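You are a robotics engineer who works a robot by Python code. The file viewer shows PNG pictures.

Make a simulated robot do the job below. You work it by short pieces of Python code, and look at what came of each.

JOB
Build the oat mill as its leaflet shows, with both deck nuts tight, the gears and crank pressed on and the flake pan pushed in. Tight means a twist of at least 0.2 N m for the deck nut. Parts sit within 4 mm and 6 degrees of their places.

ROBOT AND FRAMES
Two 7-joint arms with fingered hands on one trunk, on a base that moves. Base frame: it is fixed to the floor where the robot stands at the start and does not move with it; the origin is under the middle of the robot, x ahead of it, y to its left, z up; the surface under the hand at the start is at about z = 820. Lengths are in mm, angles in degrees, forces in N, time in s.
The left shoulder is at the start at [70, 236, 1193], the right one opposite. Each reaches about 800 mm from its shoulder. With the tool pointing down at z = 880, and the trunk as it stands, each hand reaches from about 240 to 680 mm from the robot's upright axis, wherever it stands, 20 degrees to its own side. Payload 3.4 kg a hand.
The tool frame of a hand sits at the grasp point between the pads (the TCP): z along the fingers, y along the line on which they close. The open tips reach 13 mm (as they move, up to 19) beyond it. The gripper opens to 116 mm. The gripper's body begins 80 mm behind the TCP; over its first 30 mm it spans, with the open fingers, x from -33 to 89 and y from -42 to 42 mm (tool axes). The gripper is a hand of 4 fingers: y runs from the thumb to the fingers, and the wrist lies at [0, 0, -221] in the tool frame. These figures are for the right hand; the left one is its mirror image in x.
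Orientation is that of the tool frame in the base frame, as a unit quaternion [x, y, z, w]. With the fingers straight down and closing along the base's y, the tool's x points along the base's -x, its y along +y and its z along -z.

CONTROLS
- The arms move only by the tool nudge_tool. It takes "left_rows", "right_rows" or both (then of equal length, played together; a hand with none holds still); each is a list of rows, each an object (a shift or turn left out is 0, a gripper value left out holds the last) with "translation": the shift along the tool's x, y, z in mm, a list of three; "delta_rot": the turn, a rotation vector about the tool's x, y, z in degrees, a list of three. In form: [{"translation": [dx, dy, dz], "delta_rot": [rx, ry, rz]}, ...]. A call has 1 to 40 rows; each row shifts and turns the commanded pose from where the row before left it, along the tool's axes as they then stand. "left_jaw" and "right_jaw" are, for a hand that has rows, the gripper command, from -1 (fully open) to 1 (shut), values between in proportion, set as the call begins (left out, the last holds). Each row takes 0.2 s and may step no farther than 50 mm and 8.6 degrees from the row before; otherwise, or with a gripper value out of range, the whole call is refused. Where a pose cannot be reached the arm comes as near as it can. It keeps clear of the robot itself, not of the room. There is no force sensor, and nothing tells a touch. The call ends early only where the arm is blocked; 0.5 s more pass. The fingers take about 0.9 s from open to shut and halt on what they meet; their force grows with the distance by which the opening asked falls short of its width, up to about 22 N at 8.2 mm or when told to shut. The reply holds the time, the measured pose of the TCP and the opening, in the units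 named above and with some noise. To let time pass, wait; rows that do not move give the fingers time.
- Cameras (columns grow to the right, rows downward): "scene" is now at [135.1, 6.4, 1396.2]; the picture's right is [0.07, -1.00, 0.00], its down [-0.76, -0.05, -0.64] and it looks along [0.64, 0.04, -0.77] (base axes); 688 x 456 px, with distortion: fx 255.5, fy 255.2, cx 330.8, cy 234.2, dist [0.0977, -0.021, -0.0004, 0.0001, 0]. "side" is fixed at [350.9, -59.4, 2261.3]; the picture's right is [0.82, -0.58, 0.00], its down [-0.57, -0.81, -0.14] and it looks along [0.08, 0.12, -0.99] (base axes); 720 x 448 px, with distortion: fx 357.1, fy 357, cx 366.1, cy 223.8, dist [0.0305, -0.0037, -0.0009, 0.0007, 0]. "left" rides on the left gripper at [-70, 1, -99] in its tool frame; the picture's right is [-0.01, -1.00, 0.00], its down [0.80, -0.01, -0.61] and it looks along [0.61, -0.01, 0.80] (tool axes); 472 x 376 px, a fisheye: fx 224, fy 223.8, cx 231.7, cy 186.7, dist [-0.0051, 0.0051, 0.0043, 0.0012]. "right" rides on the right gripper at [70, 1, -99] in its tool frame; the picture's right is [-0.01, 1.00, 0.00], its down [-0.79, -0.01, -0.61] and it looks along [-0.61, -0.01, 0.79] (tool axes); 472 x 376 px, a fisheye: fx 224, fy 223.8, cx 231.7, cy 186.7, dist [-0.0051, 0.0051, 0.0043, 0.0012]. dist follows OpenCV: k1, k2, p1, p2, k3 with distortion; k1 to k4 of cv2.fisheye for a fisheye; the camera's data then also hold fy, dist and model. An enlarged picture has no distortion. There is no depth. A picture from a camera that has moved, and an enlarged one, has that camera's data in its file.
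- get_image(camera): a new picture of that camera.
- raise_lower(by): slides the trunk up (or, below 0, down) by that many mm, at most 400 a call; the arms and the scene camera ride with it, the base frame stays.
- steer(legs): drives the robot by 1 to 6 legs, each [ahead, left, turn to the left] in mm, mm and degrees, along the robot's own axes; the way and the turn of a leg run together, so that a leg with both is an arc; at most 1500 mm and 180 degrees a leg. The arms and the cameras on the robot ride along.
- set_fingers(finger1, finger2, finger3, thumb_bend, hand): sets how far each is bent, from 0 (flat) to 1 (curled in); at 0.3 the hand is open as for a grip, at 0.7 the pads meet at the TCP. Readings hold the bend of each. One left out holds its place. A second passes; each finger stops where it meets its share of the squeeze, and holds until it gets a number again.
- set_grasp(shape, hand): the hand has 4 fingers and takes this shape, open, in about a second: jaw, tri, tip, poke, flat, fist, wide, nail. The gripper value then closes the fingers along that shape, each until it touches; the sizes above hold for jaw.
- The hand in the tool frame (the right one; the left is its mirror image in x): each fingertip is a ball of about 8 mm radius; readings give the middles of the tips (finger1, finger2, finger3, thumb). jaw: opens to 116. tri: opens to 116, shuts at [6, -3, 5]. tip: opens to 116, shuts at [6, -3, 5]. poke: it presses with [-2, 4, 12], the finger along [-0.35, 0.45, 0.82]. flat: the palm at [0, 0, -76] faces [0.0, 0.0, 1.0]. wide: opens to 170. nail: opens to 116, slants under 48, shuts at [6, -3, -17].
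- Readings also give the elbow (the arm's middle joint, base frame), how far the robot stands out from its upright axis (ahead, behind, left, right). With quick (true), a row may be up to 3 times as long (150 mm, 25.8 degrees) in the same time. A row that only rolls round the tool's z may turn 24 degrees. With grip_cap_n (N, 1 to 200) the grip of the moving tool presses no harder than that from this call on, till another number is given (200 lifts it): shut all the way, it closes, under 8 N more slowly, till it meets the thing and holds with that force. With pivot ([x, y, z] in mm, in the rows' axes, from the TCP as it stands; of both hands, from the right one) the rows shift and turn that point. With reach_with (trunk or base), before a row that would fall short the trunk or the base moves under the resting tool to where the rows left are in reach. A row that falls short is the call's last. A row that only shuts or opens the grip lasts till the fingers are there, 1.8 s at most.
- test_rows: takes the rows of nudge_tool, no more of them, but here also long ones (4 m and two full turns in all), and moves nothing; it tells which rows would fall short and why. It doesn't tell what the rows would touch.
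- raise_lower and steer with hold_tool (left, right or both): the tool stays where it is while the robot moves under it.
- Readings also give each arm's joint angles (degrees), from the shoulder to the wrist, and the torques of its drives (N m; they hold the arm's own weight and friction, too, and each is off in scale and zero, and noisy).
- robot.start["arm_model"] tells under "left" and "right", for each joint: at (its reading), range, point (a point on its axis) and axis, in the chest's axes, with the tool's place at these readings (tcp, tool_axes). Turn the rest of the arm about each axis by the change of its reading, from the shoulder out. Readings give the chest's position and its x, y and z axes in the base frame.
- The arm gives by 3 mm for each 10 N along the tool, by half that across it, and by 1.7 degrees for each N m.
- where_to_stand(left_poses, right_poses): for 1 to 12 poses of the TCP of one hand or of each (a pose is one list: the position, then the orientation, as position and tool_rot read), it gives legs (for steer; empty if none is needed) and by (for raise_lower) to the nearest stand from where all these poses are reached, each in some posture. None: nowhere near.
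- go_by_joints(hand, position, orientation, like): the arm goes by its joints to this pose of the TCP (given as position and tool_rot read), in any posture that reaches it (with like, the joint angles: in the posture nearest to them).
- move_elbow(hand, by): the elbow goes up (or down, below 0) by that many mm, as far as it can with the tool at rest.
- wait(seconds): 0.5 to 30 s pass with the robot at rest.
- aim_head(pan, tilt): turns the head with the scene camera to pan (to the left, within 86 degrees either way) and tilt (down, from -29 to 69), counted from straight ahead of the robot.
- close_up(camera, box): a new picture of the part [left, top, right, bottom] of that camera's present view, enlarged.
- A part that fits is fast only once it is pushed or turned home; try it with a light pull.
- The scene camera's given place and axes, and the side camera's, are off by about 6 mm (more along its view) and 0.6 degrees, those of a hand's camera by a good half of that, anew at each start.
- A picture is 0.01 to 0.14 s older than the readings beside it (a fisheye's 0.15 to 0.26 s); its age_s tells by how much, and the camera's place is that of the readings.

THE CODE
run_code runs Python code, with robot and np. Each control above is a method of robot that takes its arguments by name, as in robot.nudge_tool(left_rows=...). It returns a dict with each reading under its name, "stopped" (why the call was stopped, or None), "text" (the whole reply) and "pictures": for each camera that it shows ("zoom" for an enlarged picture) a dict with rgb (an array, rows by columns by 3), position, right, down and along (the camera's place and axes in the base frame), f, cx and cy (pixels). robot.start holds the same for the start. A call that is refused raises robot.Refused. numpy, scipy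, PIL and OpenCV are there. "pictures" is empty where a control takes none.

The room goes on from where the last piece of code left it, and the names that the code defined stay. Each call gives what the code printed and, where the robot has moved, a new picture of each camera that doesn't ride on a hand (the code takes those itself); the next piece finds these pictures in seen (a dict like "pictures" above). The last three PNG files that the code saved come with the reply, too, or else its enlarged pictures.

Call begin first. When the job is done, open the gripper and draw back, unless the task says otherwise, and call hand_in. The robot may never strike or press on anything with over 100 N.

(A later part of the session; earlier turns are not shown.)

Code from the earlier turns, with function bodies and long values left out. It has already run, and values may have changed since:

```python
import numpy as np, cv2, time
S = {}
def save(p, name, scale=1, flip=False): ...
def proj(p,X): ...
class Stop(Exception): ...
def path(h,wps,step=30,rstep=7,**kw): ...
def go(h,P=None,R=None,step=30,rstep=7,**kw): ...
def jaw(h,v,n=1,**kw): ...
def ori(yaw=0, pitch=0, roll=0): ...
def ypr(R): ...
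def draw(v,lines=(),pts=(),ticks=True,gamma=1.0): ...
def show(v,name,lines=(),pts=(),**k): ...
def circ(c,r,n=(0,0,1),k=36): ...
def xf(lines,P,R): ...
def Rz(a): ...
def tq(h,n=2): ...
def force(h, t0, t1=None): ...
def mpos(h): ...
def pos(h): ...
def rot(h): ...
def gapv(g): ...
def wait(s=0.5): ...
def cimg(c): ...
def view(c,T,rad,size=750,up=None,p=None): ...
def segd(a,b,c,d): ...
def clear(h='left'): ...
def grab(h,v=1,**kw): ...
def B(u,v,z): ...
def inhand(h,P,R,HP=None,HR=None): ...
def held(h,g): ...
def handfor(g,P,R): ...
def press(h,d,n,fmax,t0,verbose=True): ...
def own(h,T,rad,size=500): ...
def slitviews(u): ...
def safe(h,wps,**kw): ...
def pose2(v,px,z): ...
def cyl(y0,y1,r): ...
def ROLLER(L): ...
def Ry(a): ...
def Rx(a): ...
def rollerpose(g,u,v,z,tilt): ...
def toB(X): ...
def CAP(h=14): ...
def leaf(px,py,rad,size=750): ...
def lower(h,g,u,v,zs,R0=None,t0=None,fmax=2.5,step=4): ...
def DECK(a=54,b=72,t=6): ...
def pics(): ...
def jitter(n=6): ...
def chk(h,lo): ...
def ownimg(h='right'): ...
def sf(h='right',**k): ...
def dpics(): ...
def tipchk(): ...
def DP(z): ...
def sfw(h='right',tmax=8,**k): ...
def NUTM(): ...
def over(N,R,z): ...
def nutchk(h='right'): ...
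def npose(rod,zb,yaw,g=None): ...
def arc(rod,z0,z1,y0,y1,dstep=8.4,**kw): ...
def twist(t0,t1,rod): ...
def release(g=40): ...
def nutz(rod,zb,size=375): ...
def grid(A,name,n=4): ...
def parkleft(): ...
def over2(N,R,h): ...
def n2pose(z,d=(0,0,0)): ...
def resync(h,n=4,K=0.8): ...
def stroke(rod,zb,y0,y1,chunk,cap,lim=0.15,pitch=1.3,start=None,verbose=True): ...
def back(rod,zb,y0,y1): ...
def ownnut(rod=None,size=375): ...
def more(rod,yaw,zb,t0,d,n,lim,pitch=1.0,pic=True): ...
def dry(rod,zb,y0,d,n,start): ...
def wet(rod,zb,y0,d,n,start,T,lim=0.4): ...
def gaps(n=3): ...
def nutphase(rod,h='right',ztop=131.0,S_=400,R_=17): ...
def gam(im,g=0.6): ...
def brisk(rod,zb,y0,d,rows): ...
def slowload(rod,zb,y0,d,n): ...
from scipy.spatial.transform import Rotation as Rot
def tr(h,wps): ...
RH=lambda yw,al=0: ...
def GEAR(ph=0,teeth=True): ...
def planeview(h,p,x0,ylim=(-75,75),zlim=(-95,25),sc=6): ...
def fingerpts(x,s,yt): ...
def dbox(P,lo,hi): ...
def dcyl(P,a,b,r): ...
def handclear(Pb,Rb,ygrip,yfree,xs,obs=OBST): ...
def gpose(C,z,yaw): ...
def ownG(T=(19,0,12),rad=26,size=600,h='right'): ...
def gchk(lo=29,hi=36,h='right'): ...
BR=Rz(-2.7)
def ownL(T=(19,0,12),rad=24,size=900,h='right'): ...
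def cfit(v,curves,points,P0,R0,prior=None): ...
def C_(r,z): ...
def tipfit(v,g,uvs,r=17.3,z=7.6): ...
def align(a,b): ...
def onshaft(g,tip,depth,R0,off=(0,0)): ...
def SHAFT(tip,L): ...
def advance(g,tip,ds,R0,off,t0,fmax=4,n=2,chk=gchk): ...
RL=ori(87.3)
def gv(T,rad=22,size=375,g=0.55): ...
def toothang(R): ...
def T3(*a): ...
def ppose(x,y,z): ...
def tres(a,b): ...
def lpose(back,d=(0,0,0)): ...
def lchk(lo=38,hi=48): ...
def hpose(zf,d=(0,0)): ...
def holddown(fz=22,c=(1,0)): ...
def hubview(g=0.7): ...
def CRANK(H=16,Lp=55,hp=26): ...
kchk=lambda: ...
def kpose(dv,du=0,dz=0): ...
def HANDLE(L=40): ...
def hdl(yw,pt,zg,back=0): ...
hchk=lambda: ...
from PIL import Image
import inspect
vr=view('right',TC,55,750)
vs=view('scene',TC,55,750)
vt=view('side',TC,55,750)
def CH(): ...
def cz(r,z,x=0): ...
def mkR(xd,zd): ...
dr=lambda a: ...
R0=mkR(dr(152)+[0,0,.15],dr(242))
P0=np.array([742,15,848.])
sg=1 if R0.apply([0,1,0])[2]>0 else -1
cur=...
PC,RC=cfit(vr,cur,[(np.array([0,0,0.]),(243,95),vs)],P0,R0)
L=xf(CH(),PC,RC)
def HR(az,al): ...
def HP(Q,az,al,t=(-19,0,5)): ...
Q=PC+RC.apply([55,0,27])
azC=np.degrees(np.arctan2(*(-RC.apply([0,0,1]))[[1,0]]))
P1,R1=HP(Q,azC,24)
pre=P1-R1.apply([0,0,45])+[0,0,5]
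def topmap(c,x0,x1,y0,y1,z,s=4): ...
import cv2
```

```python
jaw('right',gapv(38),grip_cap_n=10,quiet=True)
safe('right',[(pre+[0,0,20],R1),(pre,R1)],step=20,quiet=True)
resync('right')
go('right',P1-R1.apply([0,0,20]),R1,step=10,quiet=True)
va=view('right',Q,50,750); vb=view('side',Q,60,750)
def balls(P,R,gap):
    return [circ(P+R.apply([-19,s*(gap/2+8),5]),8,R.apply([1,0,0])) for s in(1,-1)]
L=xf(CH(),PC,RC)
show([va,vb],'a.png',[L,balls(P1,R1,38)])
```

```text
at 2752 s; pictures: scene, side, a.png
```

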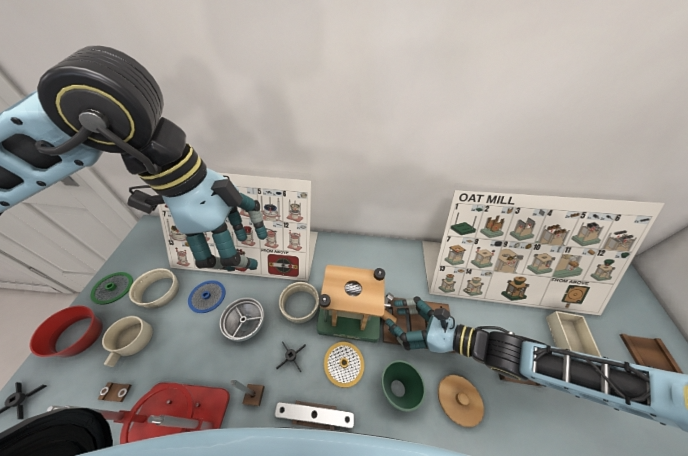

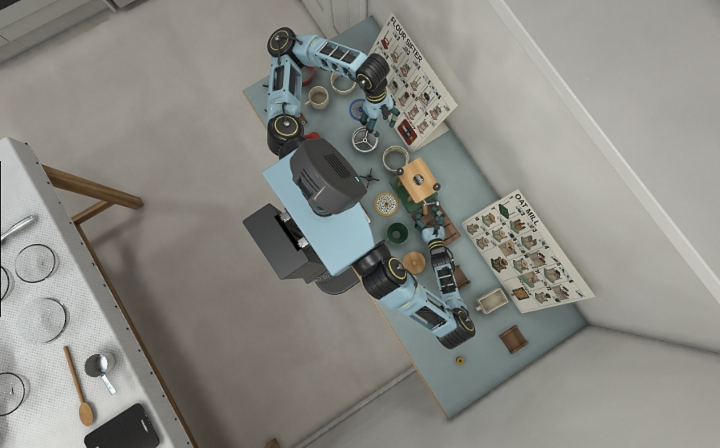

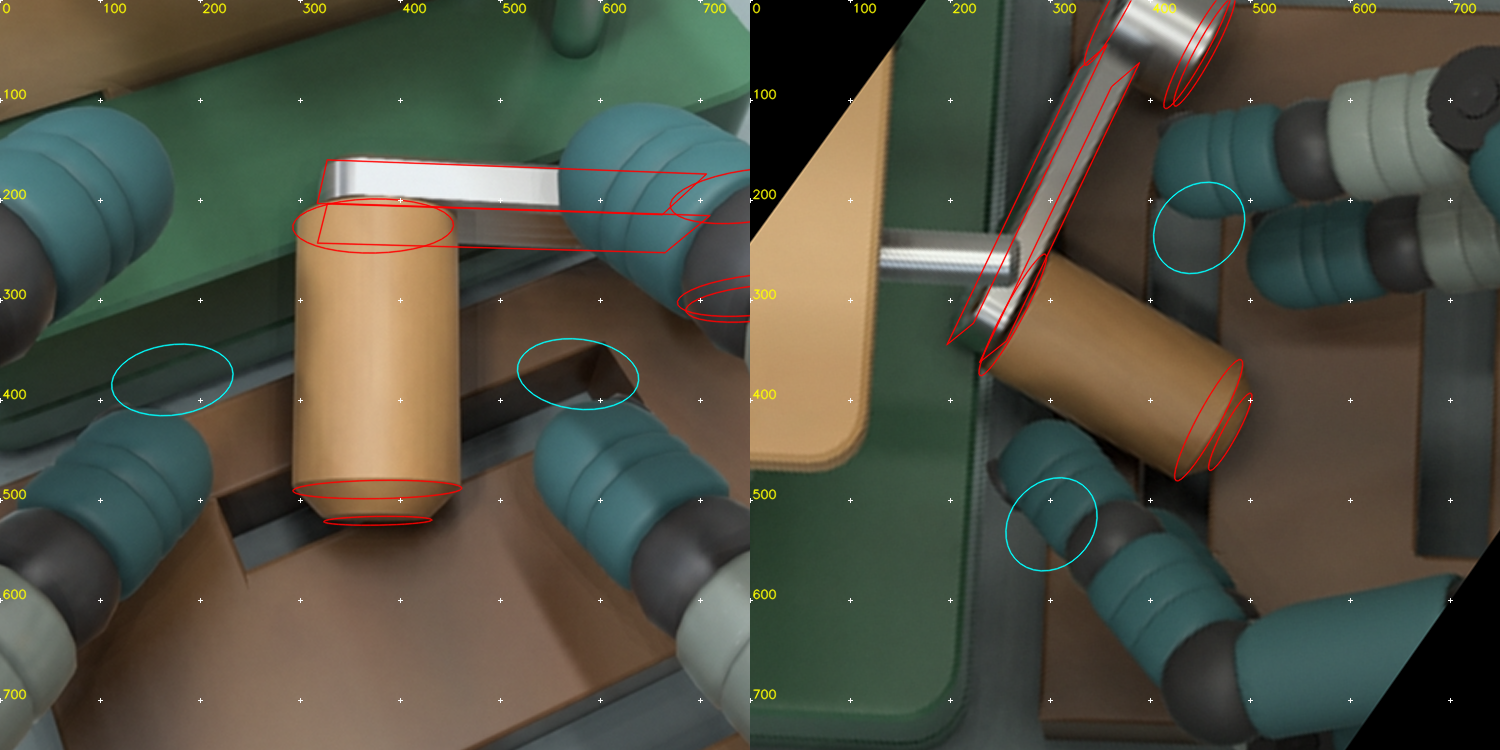

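```python
P1=P1+[0,0,.7]
t0=tq('right',2)
go('right',P1,R1,step=7,quiet=True,touch=True); print(force('right',t0,tq('right',1)), mpos('right')-pos('right'))
grab('right',grip_cap_n=12)
gC=inhand('right',PC+[0,0,.7],RC)
va=view('right',Q,60,750)
go('right',P1+[-2,-3,6],R1,step=3,quiet=True,touch=True); wait(.5)
print(S['right_finger_gap'],S['right_fingertips'])
vb=view('right',Q,60,750); vc=view('scene',Q+[20,0,0],60,750)
L=xf(CH(),*held('right',gC))
show([vb,vc],'a.png',[L]); 
```

```text
(array([0. , 0.2, 0. ]), -0.01) [0.7 1.  0.2]
gap 3.8 [[18.2, 6.8, 3.7], [-18.3, 16.0, 4.0], [-18.9, -16.2, 3.7], [19.3, -4.0, 4.0]] meas-p [0.7 1.  0.2]
3.8 [[18.2, 6.8, 3.7], [-18.3, 16.0, 4.0], [-18.9, -16.2, 3.7], [19.3, -4.0, 4.0]]
at 2760 s; pictures: scene, side, a.png
```

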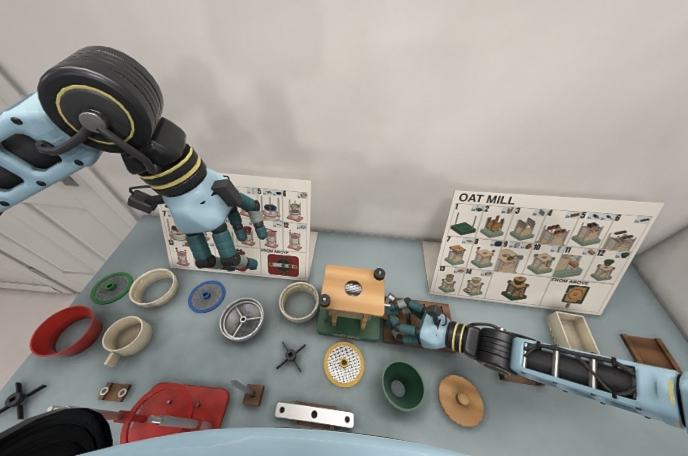

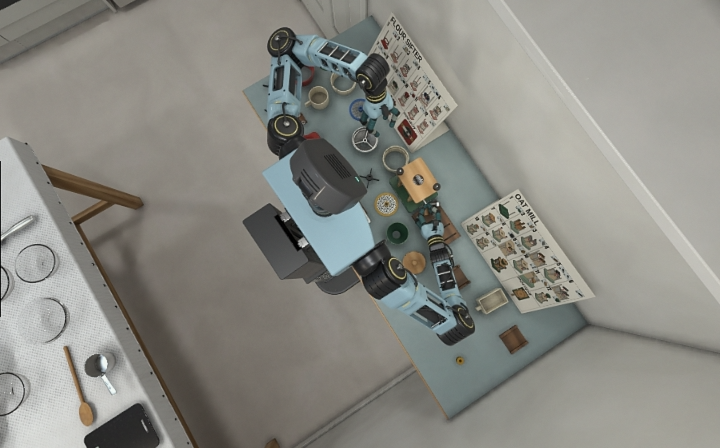

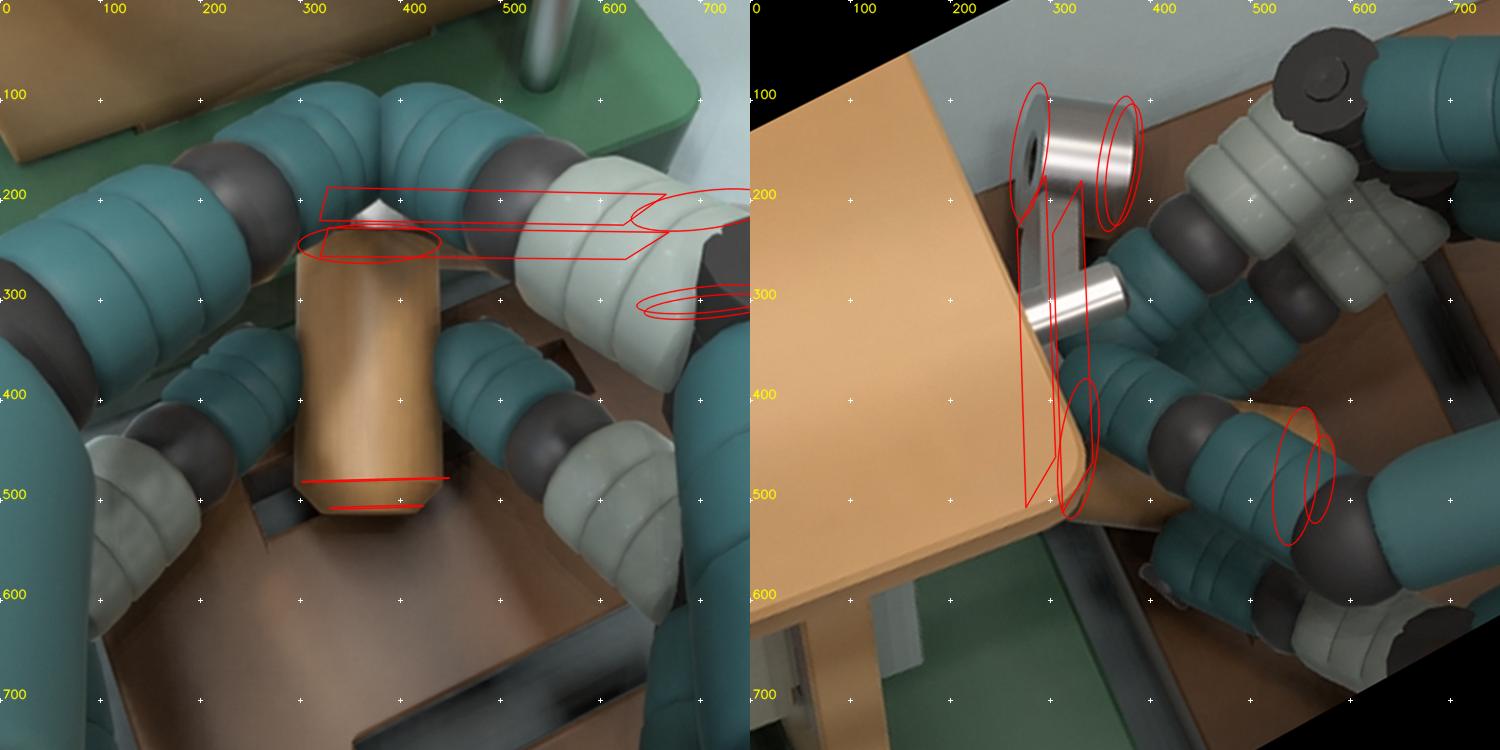

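```python
def tips(h='right'):
    T=np.array(S[h+'_fingertips']); return round(T[0,1]-T[3,1],1),round(T[1,1]-T[2,1],1),round((T[0,1]+T[3,1])/2,1),round((T[1,1]+T[2,1])/2,1)
go('right',P1+[-20,-22,9],R1,step=5,quiet=True,touch=True); wait(.5); print(tips())
C=held('right',gC); c0=C[0]+C[1].apply([25,0,15])
vc=view('scene',c0,55,750); vd=view('side',c0,55,750); vb=view('right',C[0],40,750)
L=xf(CH(),*C)
show([vc,vd],'a.png',[L]); show([vb],'b.png',[L])
```

```text
(np.float64(10.8), np.float64(32.2), np.float64(1.4), np.float64(-0.1))
at 2762 s; pictures: scene, side, a.png, b.png
```

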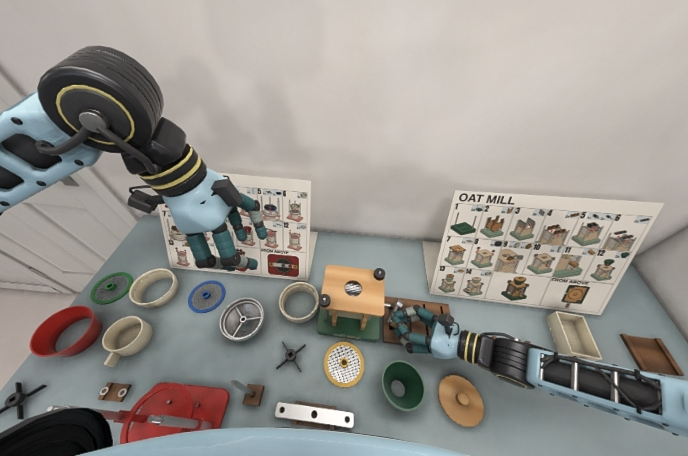

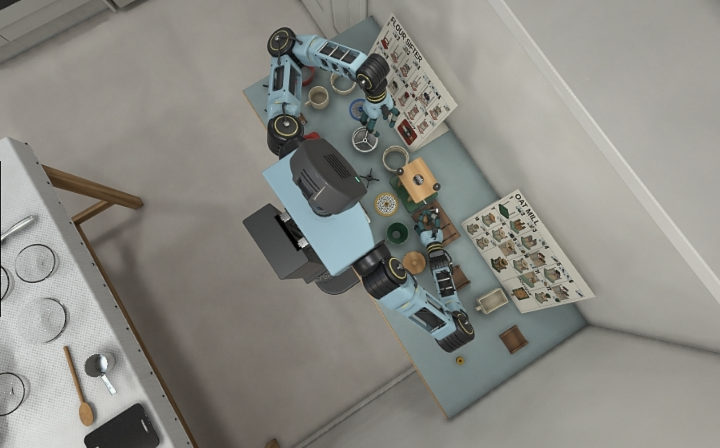

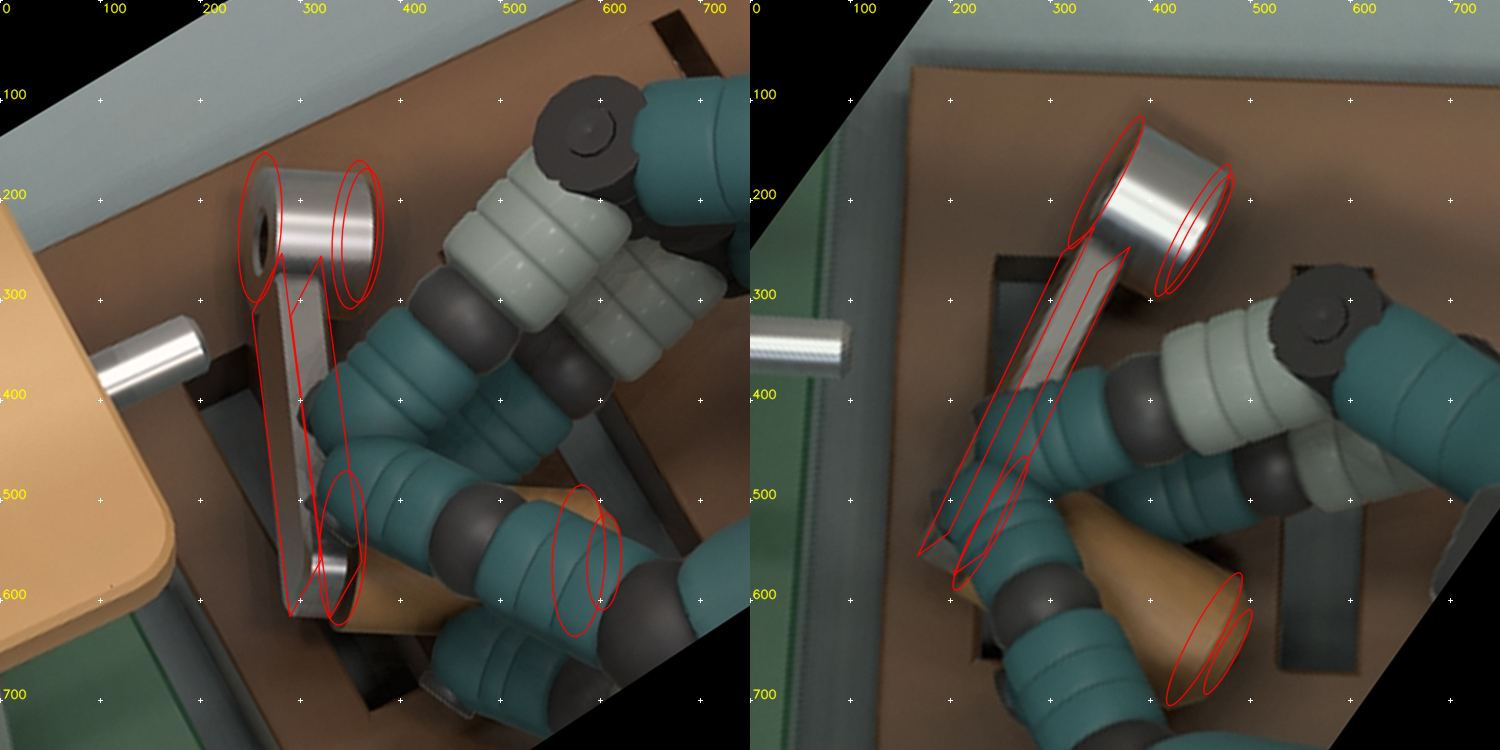

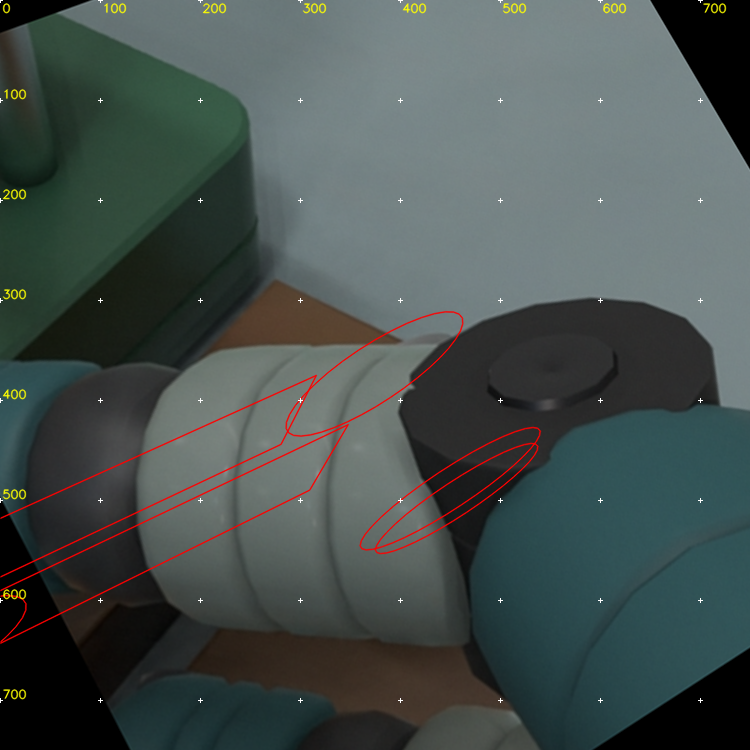

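```python
# sag correction about the handle axis
C=held('right',gC)
for sgn in (1,-1):
    Rn=C[1]*Rz(3.3*sgn); Pn=C[0]+C[1].apply([55,0,0])-Rn.apply([55,0,0])
    if Pn[2]<C[0][2]: break
print(C[0],Pn); gC=inhand('right',Pn,Rn)
CP=np.vstack(CH())
def cpose(az,phi,xy,clr):
    z=-dr(az)*np.cos(np.radians(phi))+np.array([0,0,np.sin(np.radians(phi))])
    R=mkR(dr(az+90),z); q=R.apply([55,0,27]); low=R.apply(CP)[:,2].min()
    return np.array([xy[0]-q[0],xy[1]-q[1],837+clr-low]),R
def hp(*a): return handfor(gC,*cpose(*a))
for name,seq in dict(
 A=[(75,0,(675,-50),6),(110,3,(680,-80),6),(150,25,(685,-85),6),(190,45,(695,-85),6),(230,60,(705,-85),6),(267,70,(720,-75),5)],
 B=[(75,0,(675,-50),6),(120,0,(670,-80),6),(160,20,(670,-85),6),(200,45,(690,-85),6),(240,60,(705,-85),6),(267,70,(720,-75),5)],
 ).items():
    w=[hp(*s) for s in seq]; print(name,tr('right',w))
    for P,R in w: print('  ',P,ypr(R),'wrist',P+R.apply([0,0,-221]),'cam',P+R.apply([97,0,-105]),'other',(P+R.apply([19,0,13]))[2].round(1))
```

```text
[736.4 -13.8 860.7] [736.4 -12.7 857.7]
A every row is in reach
   [674.2 -40.6 871.3] [-93.4  47.2  15.6] wrist [ 605.6 -193.1 1015.8] cam [ 645.5  -47.3 1011.2] other 876.8
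   [673.6 -71.9 872.2] [-59.   44.3  14.8] wrist [ 702.2 -228.9 1025.1] cam [ 651.5  -87.  1012.6] other 876.5
   [670.1 -80.1 876.3] [-21.5  22.6  10.3] wrist [ 733.4 -147.6 1077. ] cam [ 616.8  -79.4 1009. ] other 871.8
   [677.4 -91.4 875.8] [17.9  2.8  7.4] wrist [ 696.4 -115.3 1094.7] cam [ 594.2 -132.4  984.6] other 863.9
   [ 695.  -101.9  872.8] [ 58.  -12.    5.4] wrist [ 688.2 -151.8 1088. ] cam [ 641.5 -206.1  954.8] other 856.2
   [722.2 -94.4 868.7] [ 95.5 -21.9   3.9] wrist [ 744.9 -175.  1073.2] cam [ 741.5 -222.2  929.6] other 849.6
B every row is in reach
   [674.2 -40.6 871.3] [-93.4  47.2  15.6] wrist [ 605.6 -193.1 1015.8] cam [ 645.5  -47.3 1011.2] other 876.8
   [662.8 -73.9 871.3] [-48.4  47.2  15.6] wrist [ 722.1 -230.3 1015.8] cam [ 647.2  -99.  1011.2] other 876.8
   [655.5 -83.1 875.8] [-11.1  27.6  11.2] wrist [ 745.6 -144.5 1068. ] cam [ 614.   -95.7 1012. ] other 873.3
   [673.7 -94.3 875.8] [27.9  2.8  7.4] wrist [ 696.6 -114.6 1094.7] cam [ 598.9 -149.2  984.6] other 863.9
   [ 698.1 -103.4  872.8] [ 68.  -12.    5.4] wrist [ 700.1 -153.7 1088. ] cam [ 663.5 -215.2  954.8] other 856.2
   [722.2 -94.4 868.7] [ 95.5 -21.9   3.9] wrist [ 744.9 -175.  1073.2] cam [ 741.5 -222.2  929.6] other 849.6
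at 2762 s; pictures: scene, side
```

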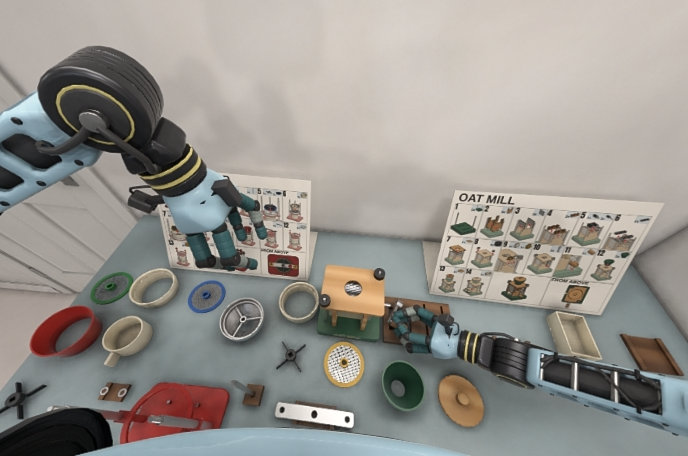

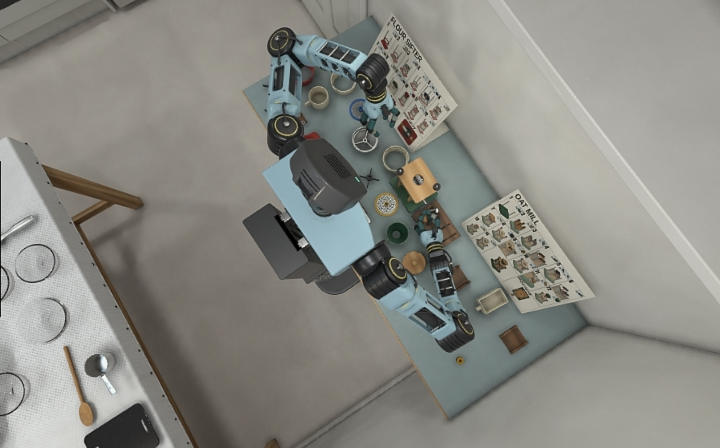

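```python
seq=[(75,0,(675,-50),7),(110,3,(680,-80),7),(150,25,(685,-85),7),(190,45,(695,-85),7),(230,60,(705,-80),6),(267.3,70,(713,-71),6)]
def interp(a,b,n): return [(a[0]+(b[0]-a[0])*t,a[1]+(b[1]-a[1])*t,tuple(np.array(a[2])+(np.array(b[2])-a[2])*t),a[3]+(b[3]-a[3])*t) for t in np.arange(1,n+1)/n]
def chkC(lo=30):
    t=tips(); print(t)
    if t[1]<lo: raise Stop('grip')
path('right',[hp(*seq[0])],step=8,rstep=4,quiet=True,touch=True); chkC()
for i in range(3):
    path('right',[hp(*s) for s in interp(seq[i],seq[i+1],4)],step=12,rstep=6,quiet=True,touch=True); chkC()
C=held('right',gC); c0=C[0]+C[1].apply([25,0,15])
vc=view('scene',c0,65,750); vb=view('right',c0,65,750)
show([vc,vb],'a.png',[xf(CH(),*C)]); print(S['right_joint angles'])
```

```text
(np.float64(10.8), np.float64(32.2), np.float64(1.4), np.float64(-0.1))
(np.float64(10.8), np.float64(31.0), np.float64(1.4), np.float64(-0.7))
(np.float64(10.8), np.float64(31.0), np.float64(1.4), np.float64(-0.7))
(np.float64(10.8), np.float64(31.0), np.float64(1.4), np.float64(-0.7))
[84.0, 57.5, -124.0, 111.0, -100.6, 52.7, 127.5]
at 2770 s; pictures: scene, side, a.png
```

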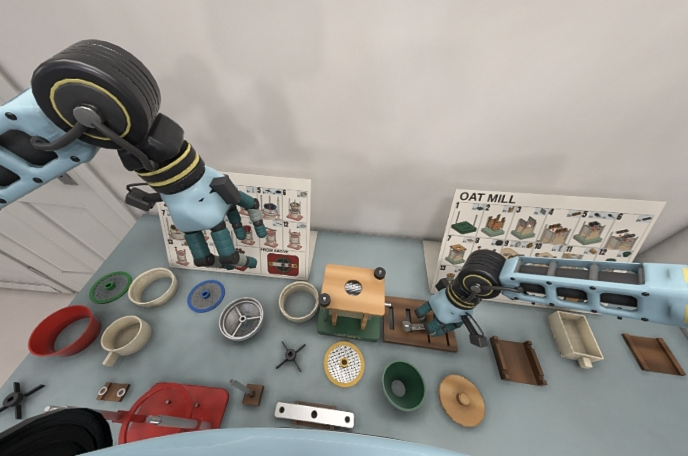

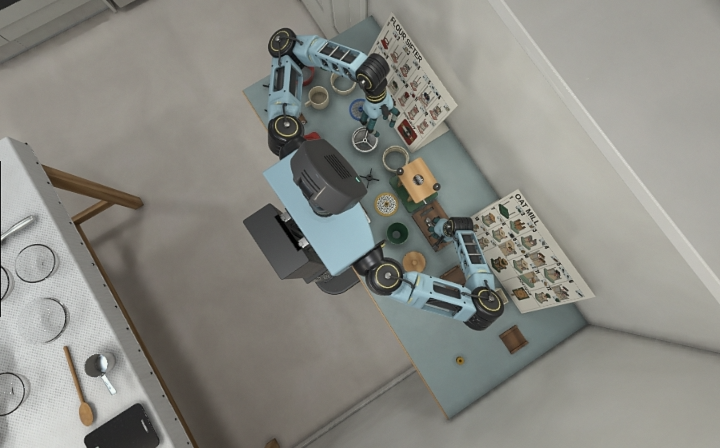

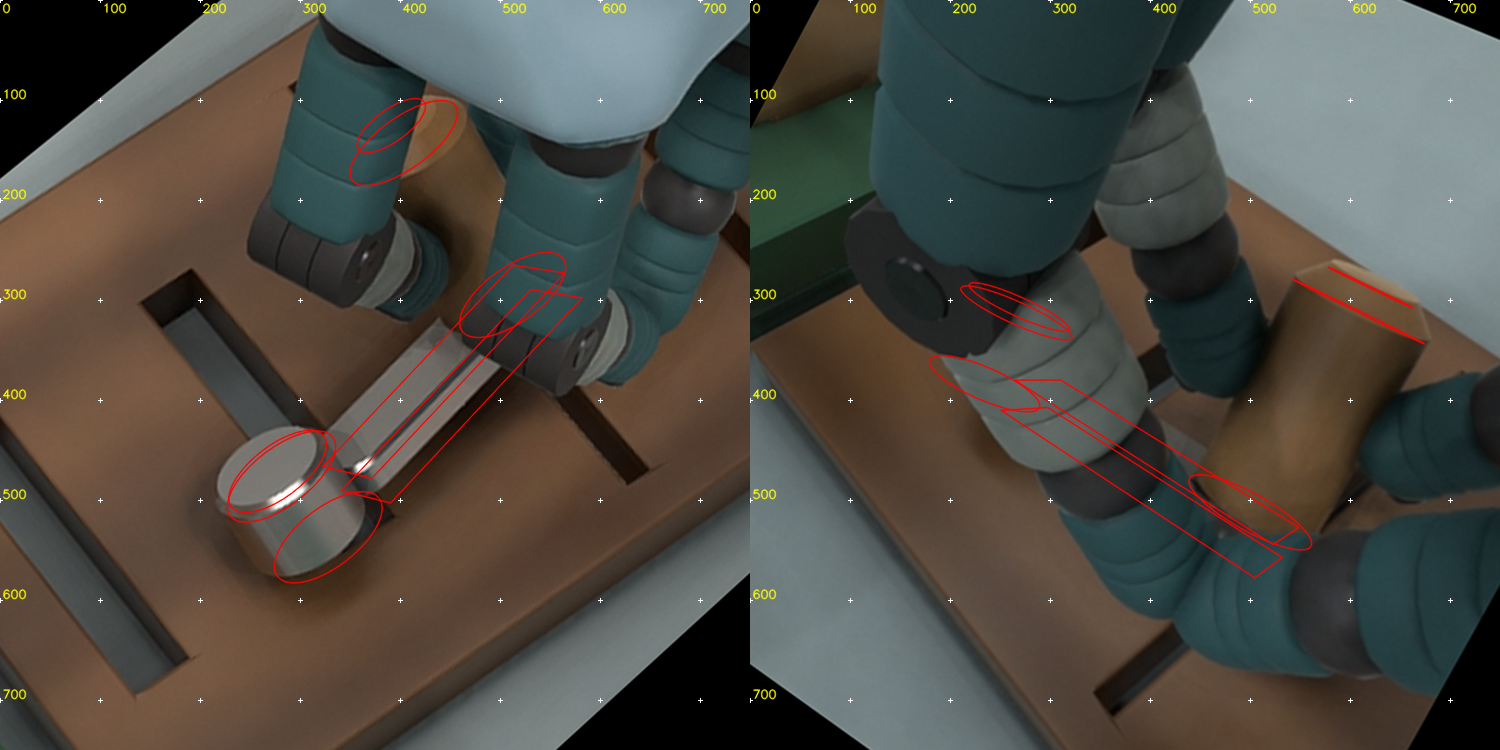

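```python
for i in (3,4):
    path('right',[hp(*s) for s in interp(seq[i],seq[i+1],4)],step=12,rstep=6,quiet=True,touch=True); chkC(28)
C=held('right',gC); c0=C[0]+C[1].apply([25,0,15])
vc=view('scene',c0,65,750); vb=view('right',c0,65,750)
show([vc,vb],'a.png',[xf(CH(),*C)]); print(S['right_joint angles'])
```

```text
(np.float64(10.8), np.float64(31.0), np.float64(1.4), np.float64(-0.7))
(np.float64(10.8), np.float64(31.0), np.float64(1.4), np.float64(-0.7))
[73.7, 58.5, -113.5, 95.2, -76.5, 46.8, 18.8]
at 2775 s; pictures: scene, side, a.png
```

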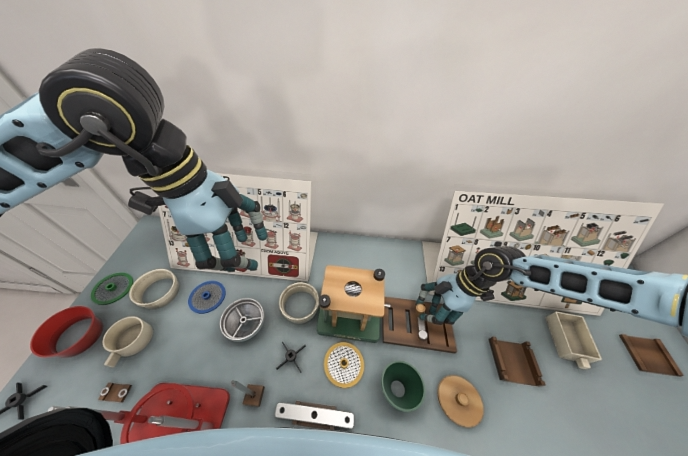

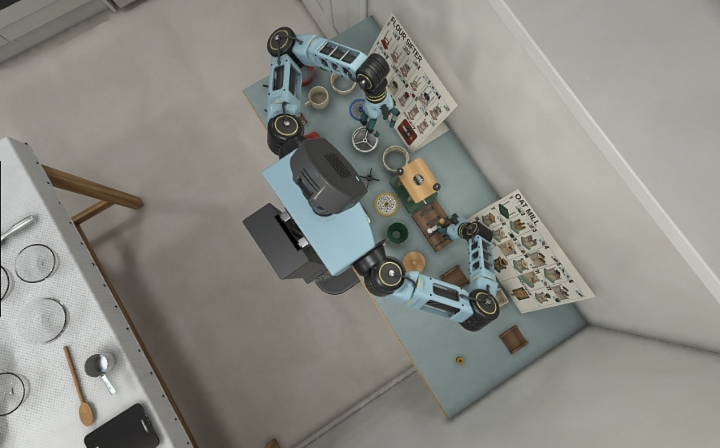

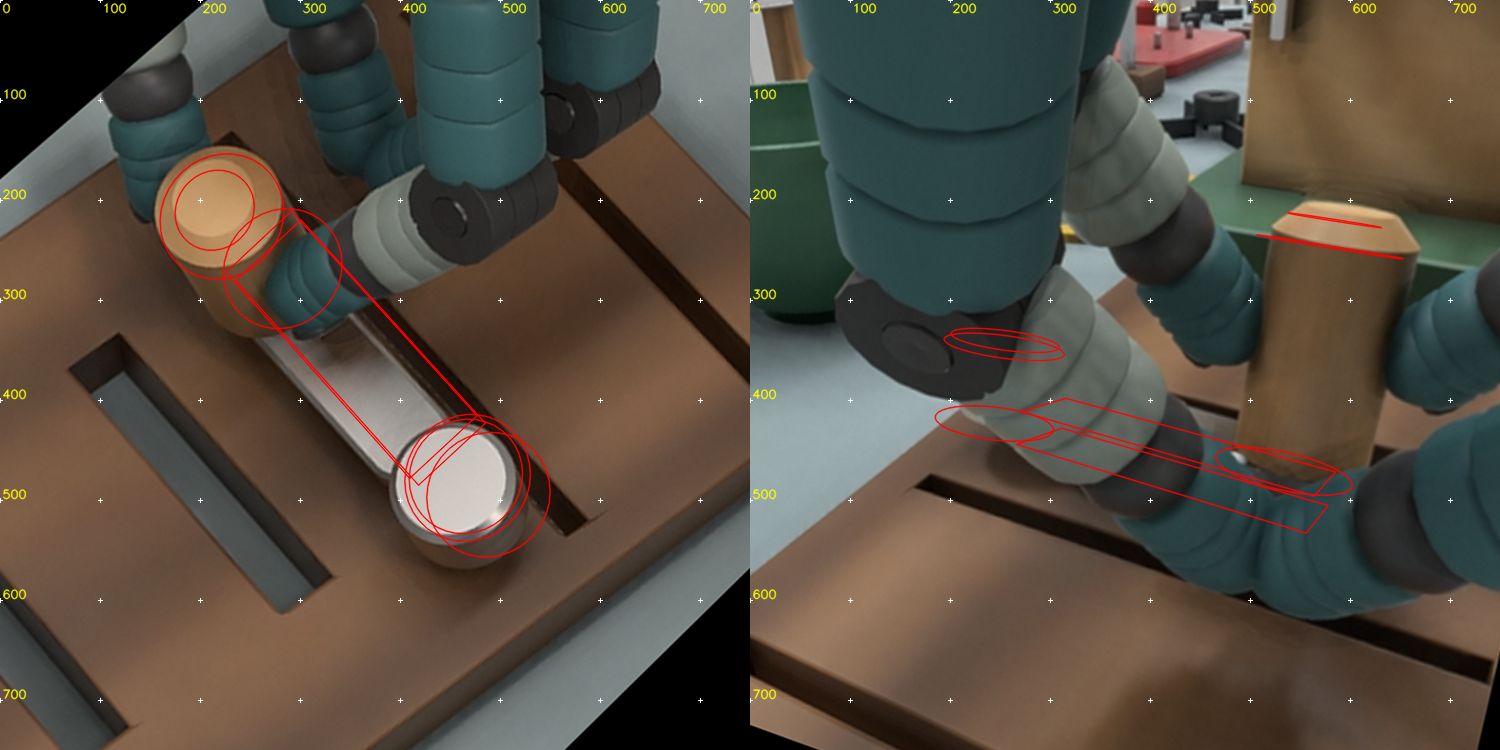

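```python
t0=tq('right',2); P=pos('right')+[0,4,0]; R=rot('right')
for dz in (-3,-5.5,-7.5):
    go('right',P+[0,0,dz],R,step=3,quiet=True,touch=True); F,tw=force('right',t0,tq('right',1)); print(dz,F,tips())
    if F[2]<-2.5: break
jaw('right',gapv(26),touch=True,quiet=True); wait(.6)
jaw('right',gapv(40),touch=True,quiet=True); wait(.6)
go('right',pos('right')+[0,-22,45],R,step=10,quiet=True)
c0=np.array([686,-70,845])
vc=view('scene',c0,65,750); vb=view('right',c0,65,750)
show([vc,vb],'a.png')
```

```text
-3 [-0.1  0.7 -0.8] (np.float64(10.8), np.float64(31.0), np.float64(1.4), np.float64(-0.7))
-5.5 [-0.1  0.4 -1.1] (np.float64(10.8), np.float64(31.0), np.float64(1.4), np.float64(-0.7))
-7.5 [-0.   0.5 -0.8] (np.float64(10.8), np.float64(31.0), np.float64(1.4), np.float64(-0.7))
at 2784 s; pictures: scene, side, a.png
```

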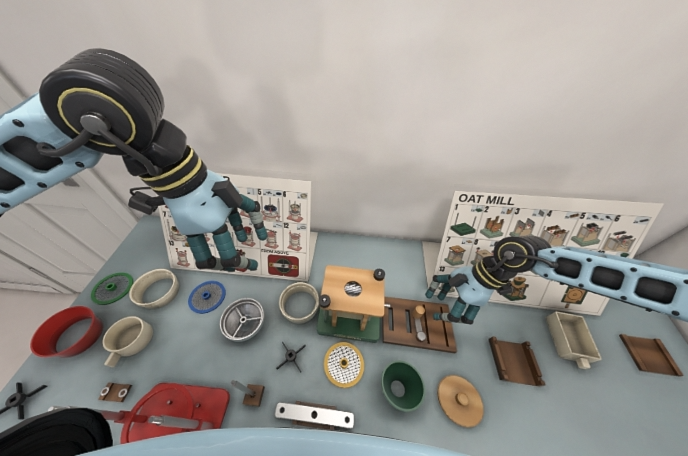

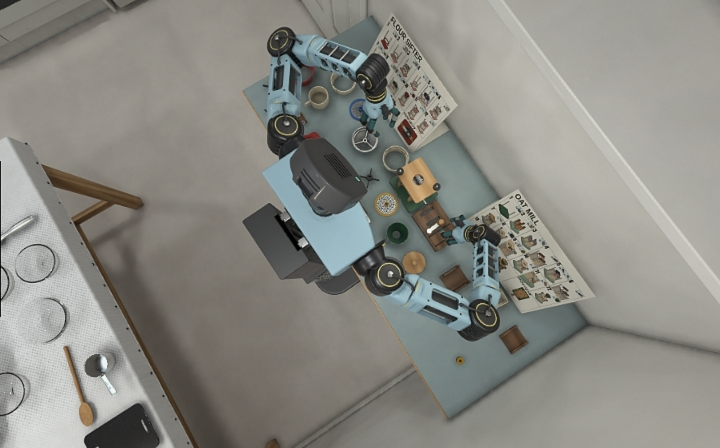

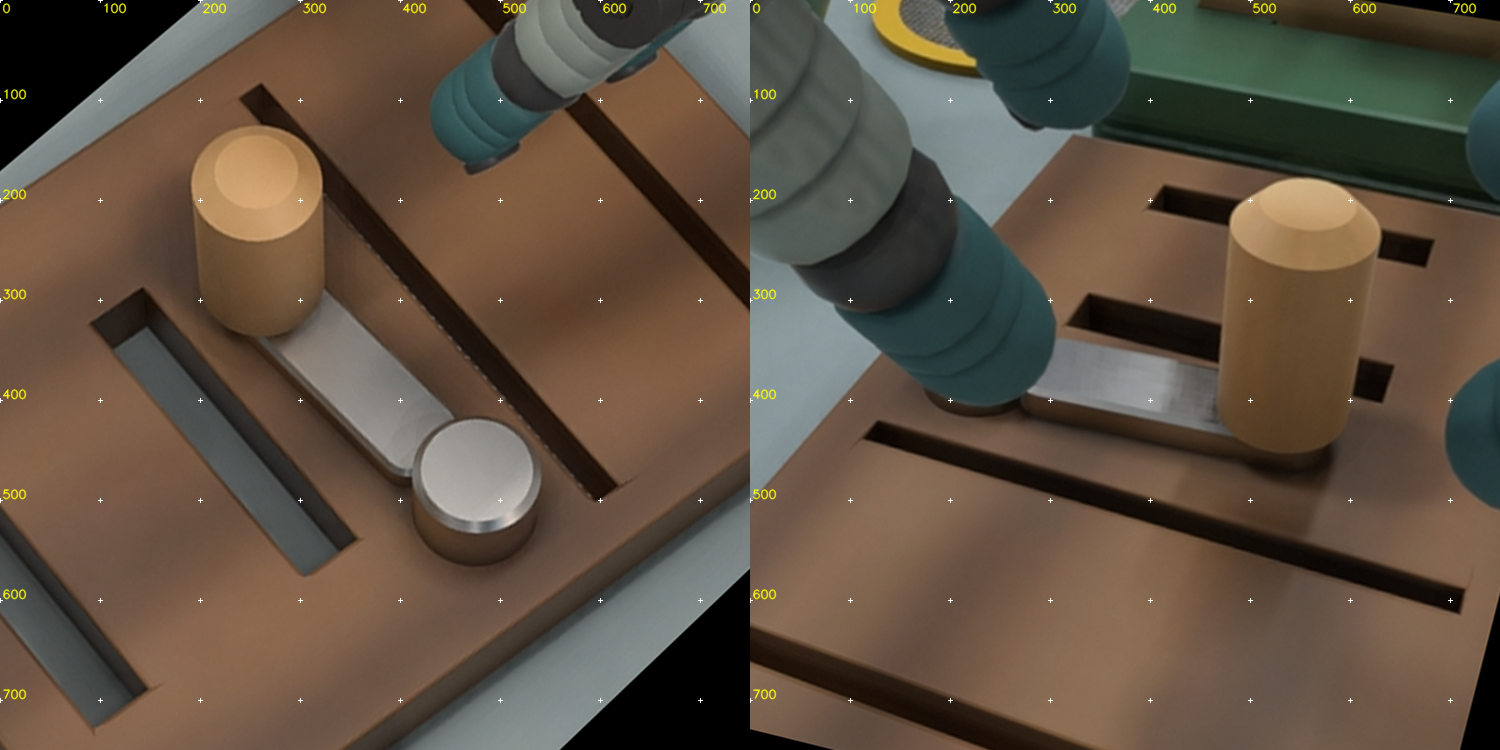

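```python
print(S['chest position'])
RV=RH(-90)
def lev(v,du=0,dz=0,R=None):
    R=RV if R is None else R
    return B(-18.4+du,v,82.4+dz)-R.apply([27.5,0,0]),R
w=[([690,-110,960],ori(45,-5)),([690,-110,975],ori(0,0)),([680,-140,985],BR*Rx(45)*ori(-35)),lev(-150,0,25,BR*Rx(75)*ori(-70)),lev(-135,0,10)]
print(tr('right',w))
for P,R in w: print(np.round(P),'wrist',P+R.apply([0,0,-221]),'cam',P+R.apply([97,0,-105]))
safe('right',w,step=35,rstep=8)
jaw('right',gapv(70),quiet=True)
va=view('right',B(-10,-70,80),50,750); vb=view('scene',B(-18,-80,82),35,750)
Ls=SHAFT(B(-18.4,-88,82.4),25)
show([va,vb],'a.png',[Ls]); print(S['chest position'])
```

```text
[318.1, 139.0, 1316.7]
every row is in reach
[ 690 -110  960] wrist [ 676.4 -123.6 1180.2] cam [ 615.2 -184.8 1056.1]
[ 690 -110  975] wrist [ 690. -110. 1196.] cam [ 593. -110. 1080.]
[ 680 -140  985] wrist [ 672.6 -296.1 1141.3] cam [ 599.  -171.1 1098.6]
[696. -46. 932.] wrist [ 685.9 -259.3  989.6] cam [ 659.1 -122.3 1047.7]
[688. -24. 915.] wrist [ 677.2 -244.7  914.9] cam [ 682.6 -128.9 1011.9]
right p=[688.3 -22.8 915.3] meas-p=[0.  0.1 0. ] ypr=[ 29.6  89.7 122.4] dR=[ 0. -0. -0.] gap=40.2 j=[48, 51, -111, 67, 16, 75, 118] elbow=[525, -289, 1180]
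[319.7, 139.7, 1312.2]
at 2791 s; pictures: scene, side, a.png
```

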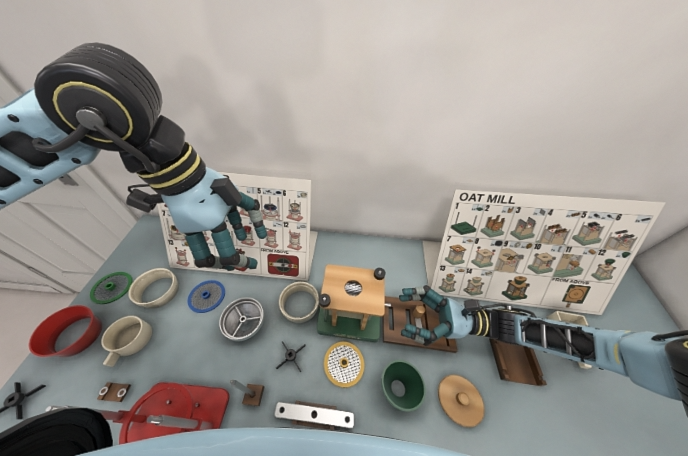

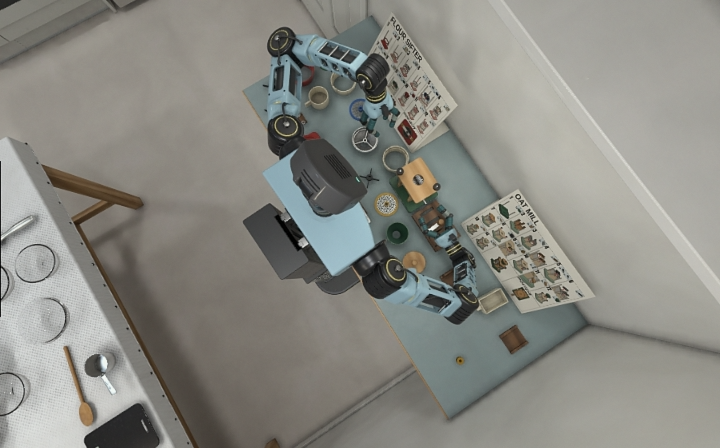

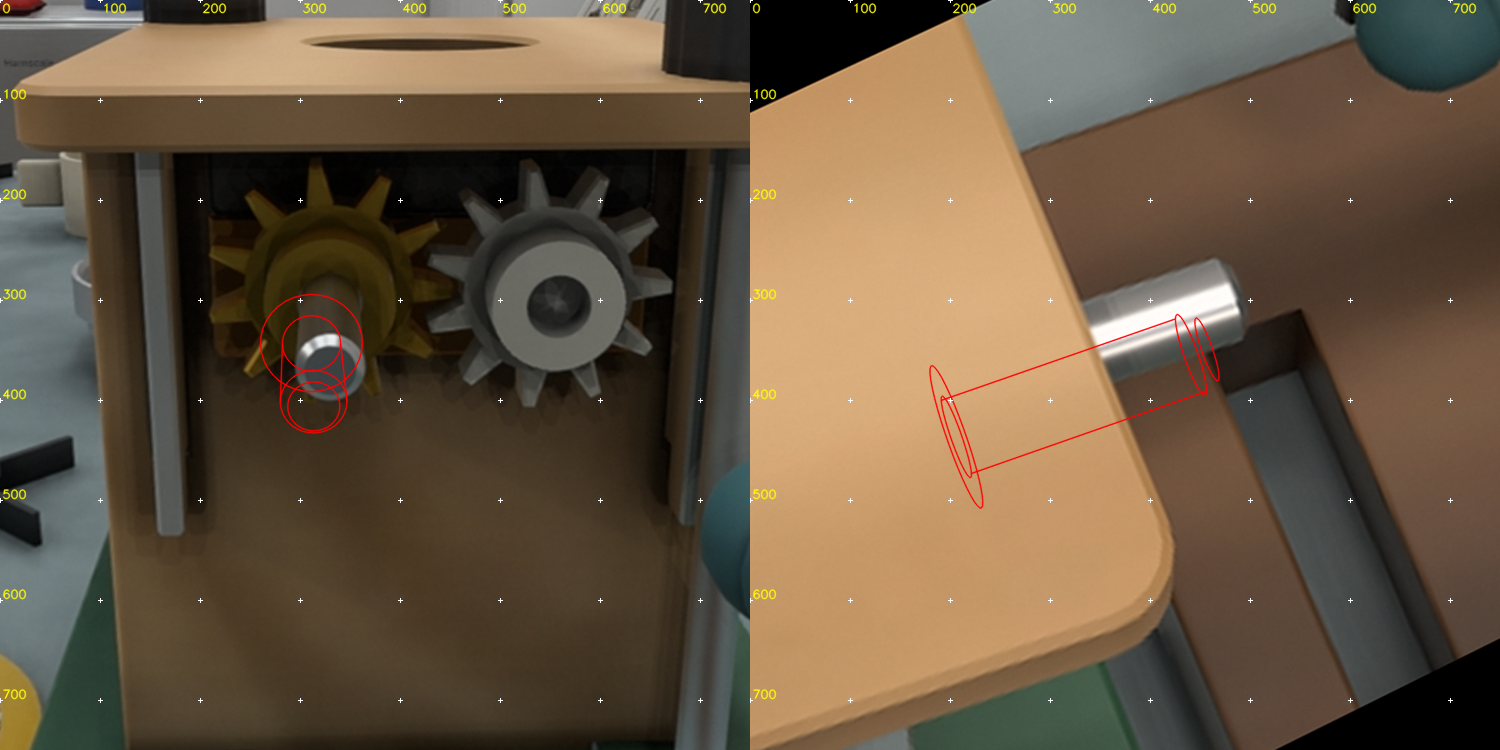

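```python
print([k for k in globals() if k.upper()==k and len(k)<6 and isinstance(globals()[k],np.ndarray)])
print(S['left_finger_gap'],S['left_shape'])
safe('left',[([700,200,1120],ori(88,10)),(B(1,0,190),RL)],step=30,quiet=True)
tL=holddown(12)
resync('right')
go('right',*lev(-130,0,10),quiet=True)
va=view('right',B(-17,-88,87),20,750); vb=view('scene',B(-17,-88,87),20,750)
show([va,vb],'a.png',[SHAFT(B(-16.5,-90,87.4),30)])
```

```text
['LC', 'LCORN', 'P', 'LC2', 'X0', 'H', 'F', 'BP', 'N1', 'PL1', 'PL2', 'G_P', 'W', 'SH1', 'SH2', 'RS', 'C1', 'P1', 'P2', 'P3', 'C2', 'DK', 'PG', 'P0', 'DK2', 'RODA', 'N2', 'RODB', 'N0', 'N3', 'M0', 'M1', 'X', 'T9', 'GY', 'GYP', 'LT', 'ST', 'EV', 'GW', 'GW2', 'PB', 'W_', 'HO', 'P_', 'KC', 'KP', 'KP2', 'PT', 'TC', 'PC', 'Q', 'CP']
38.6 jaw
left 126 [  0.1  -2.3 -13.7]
at 2803 s; pictures: scene, side, a.png
```

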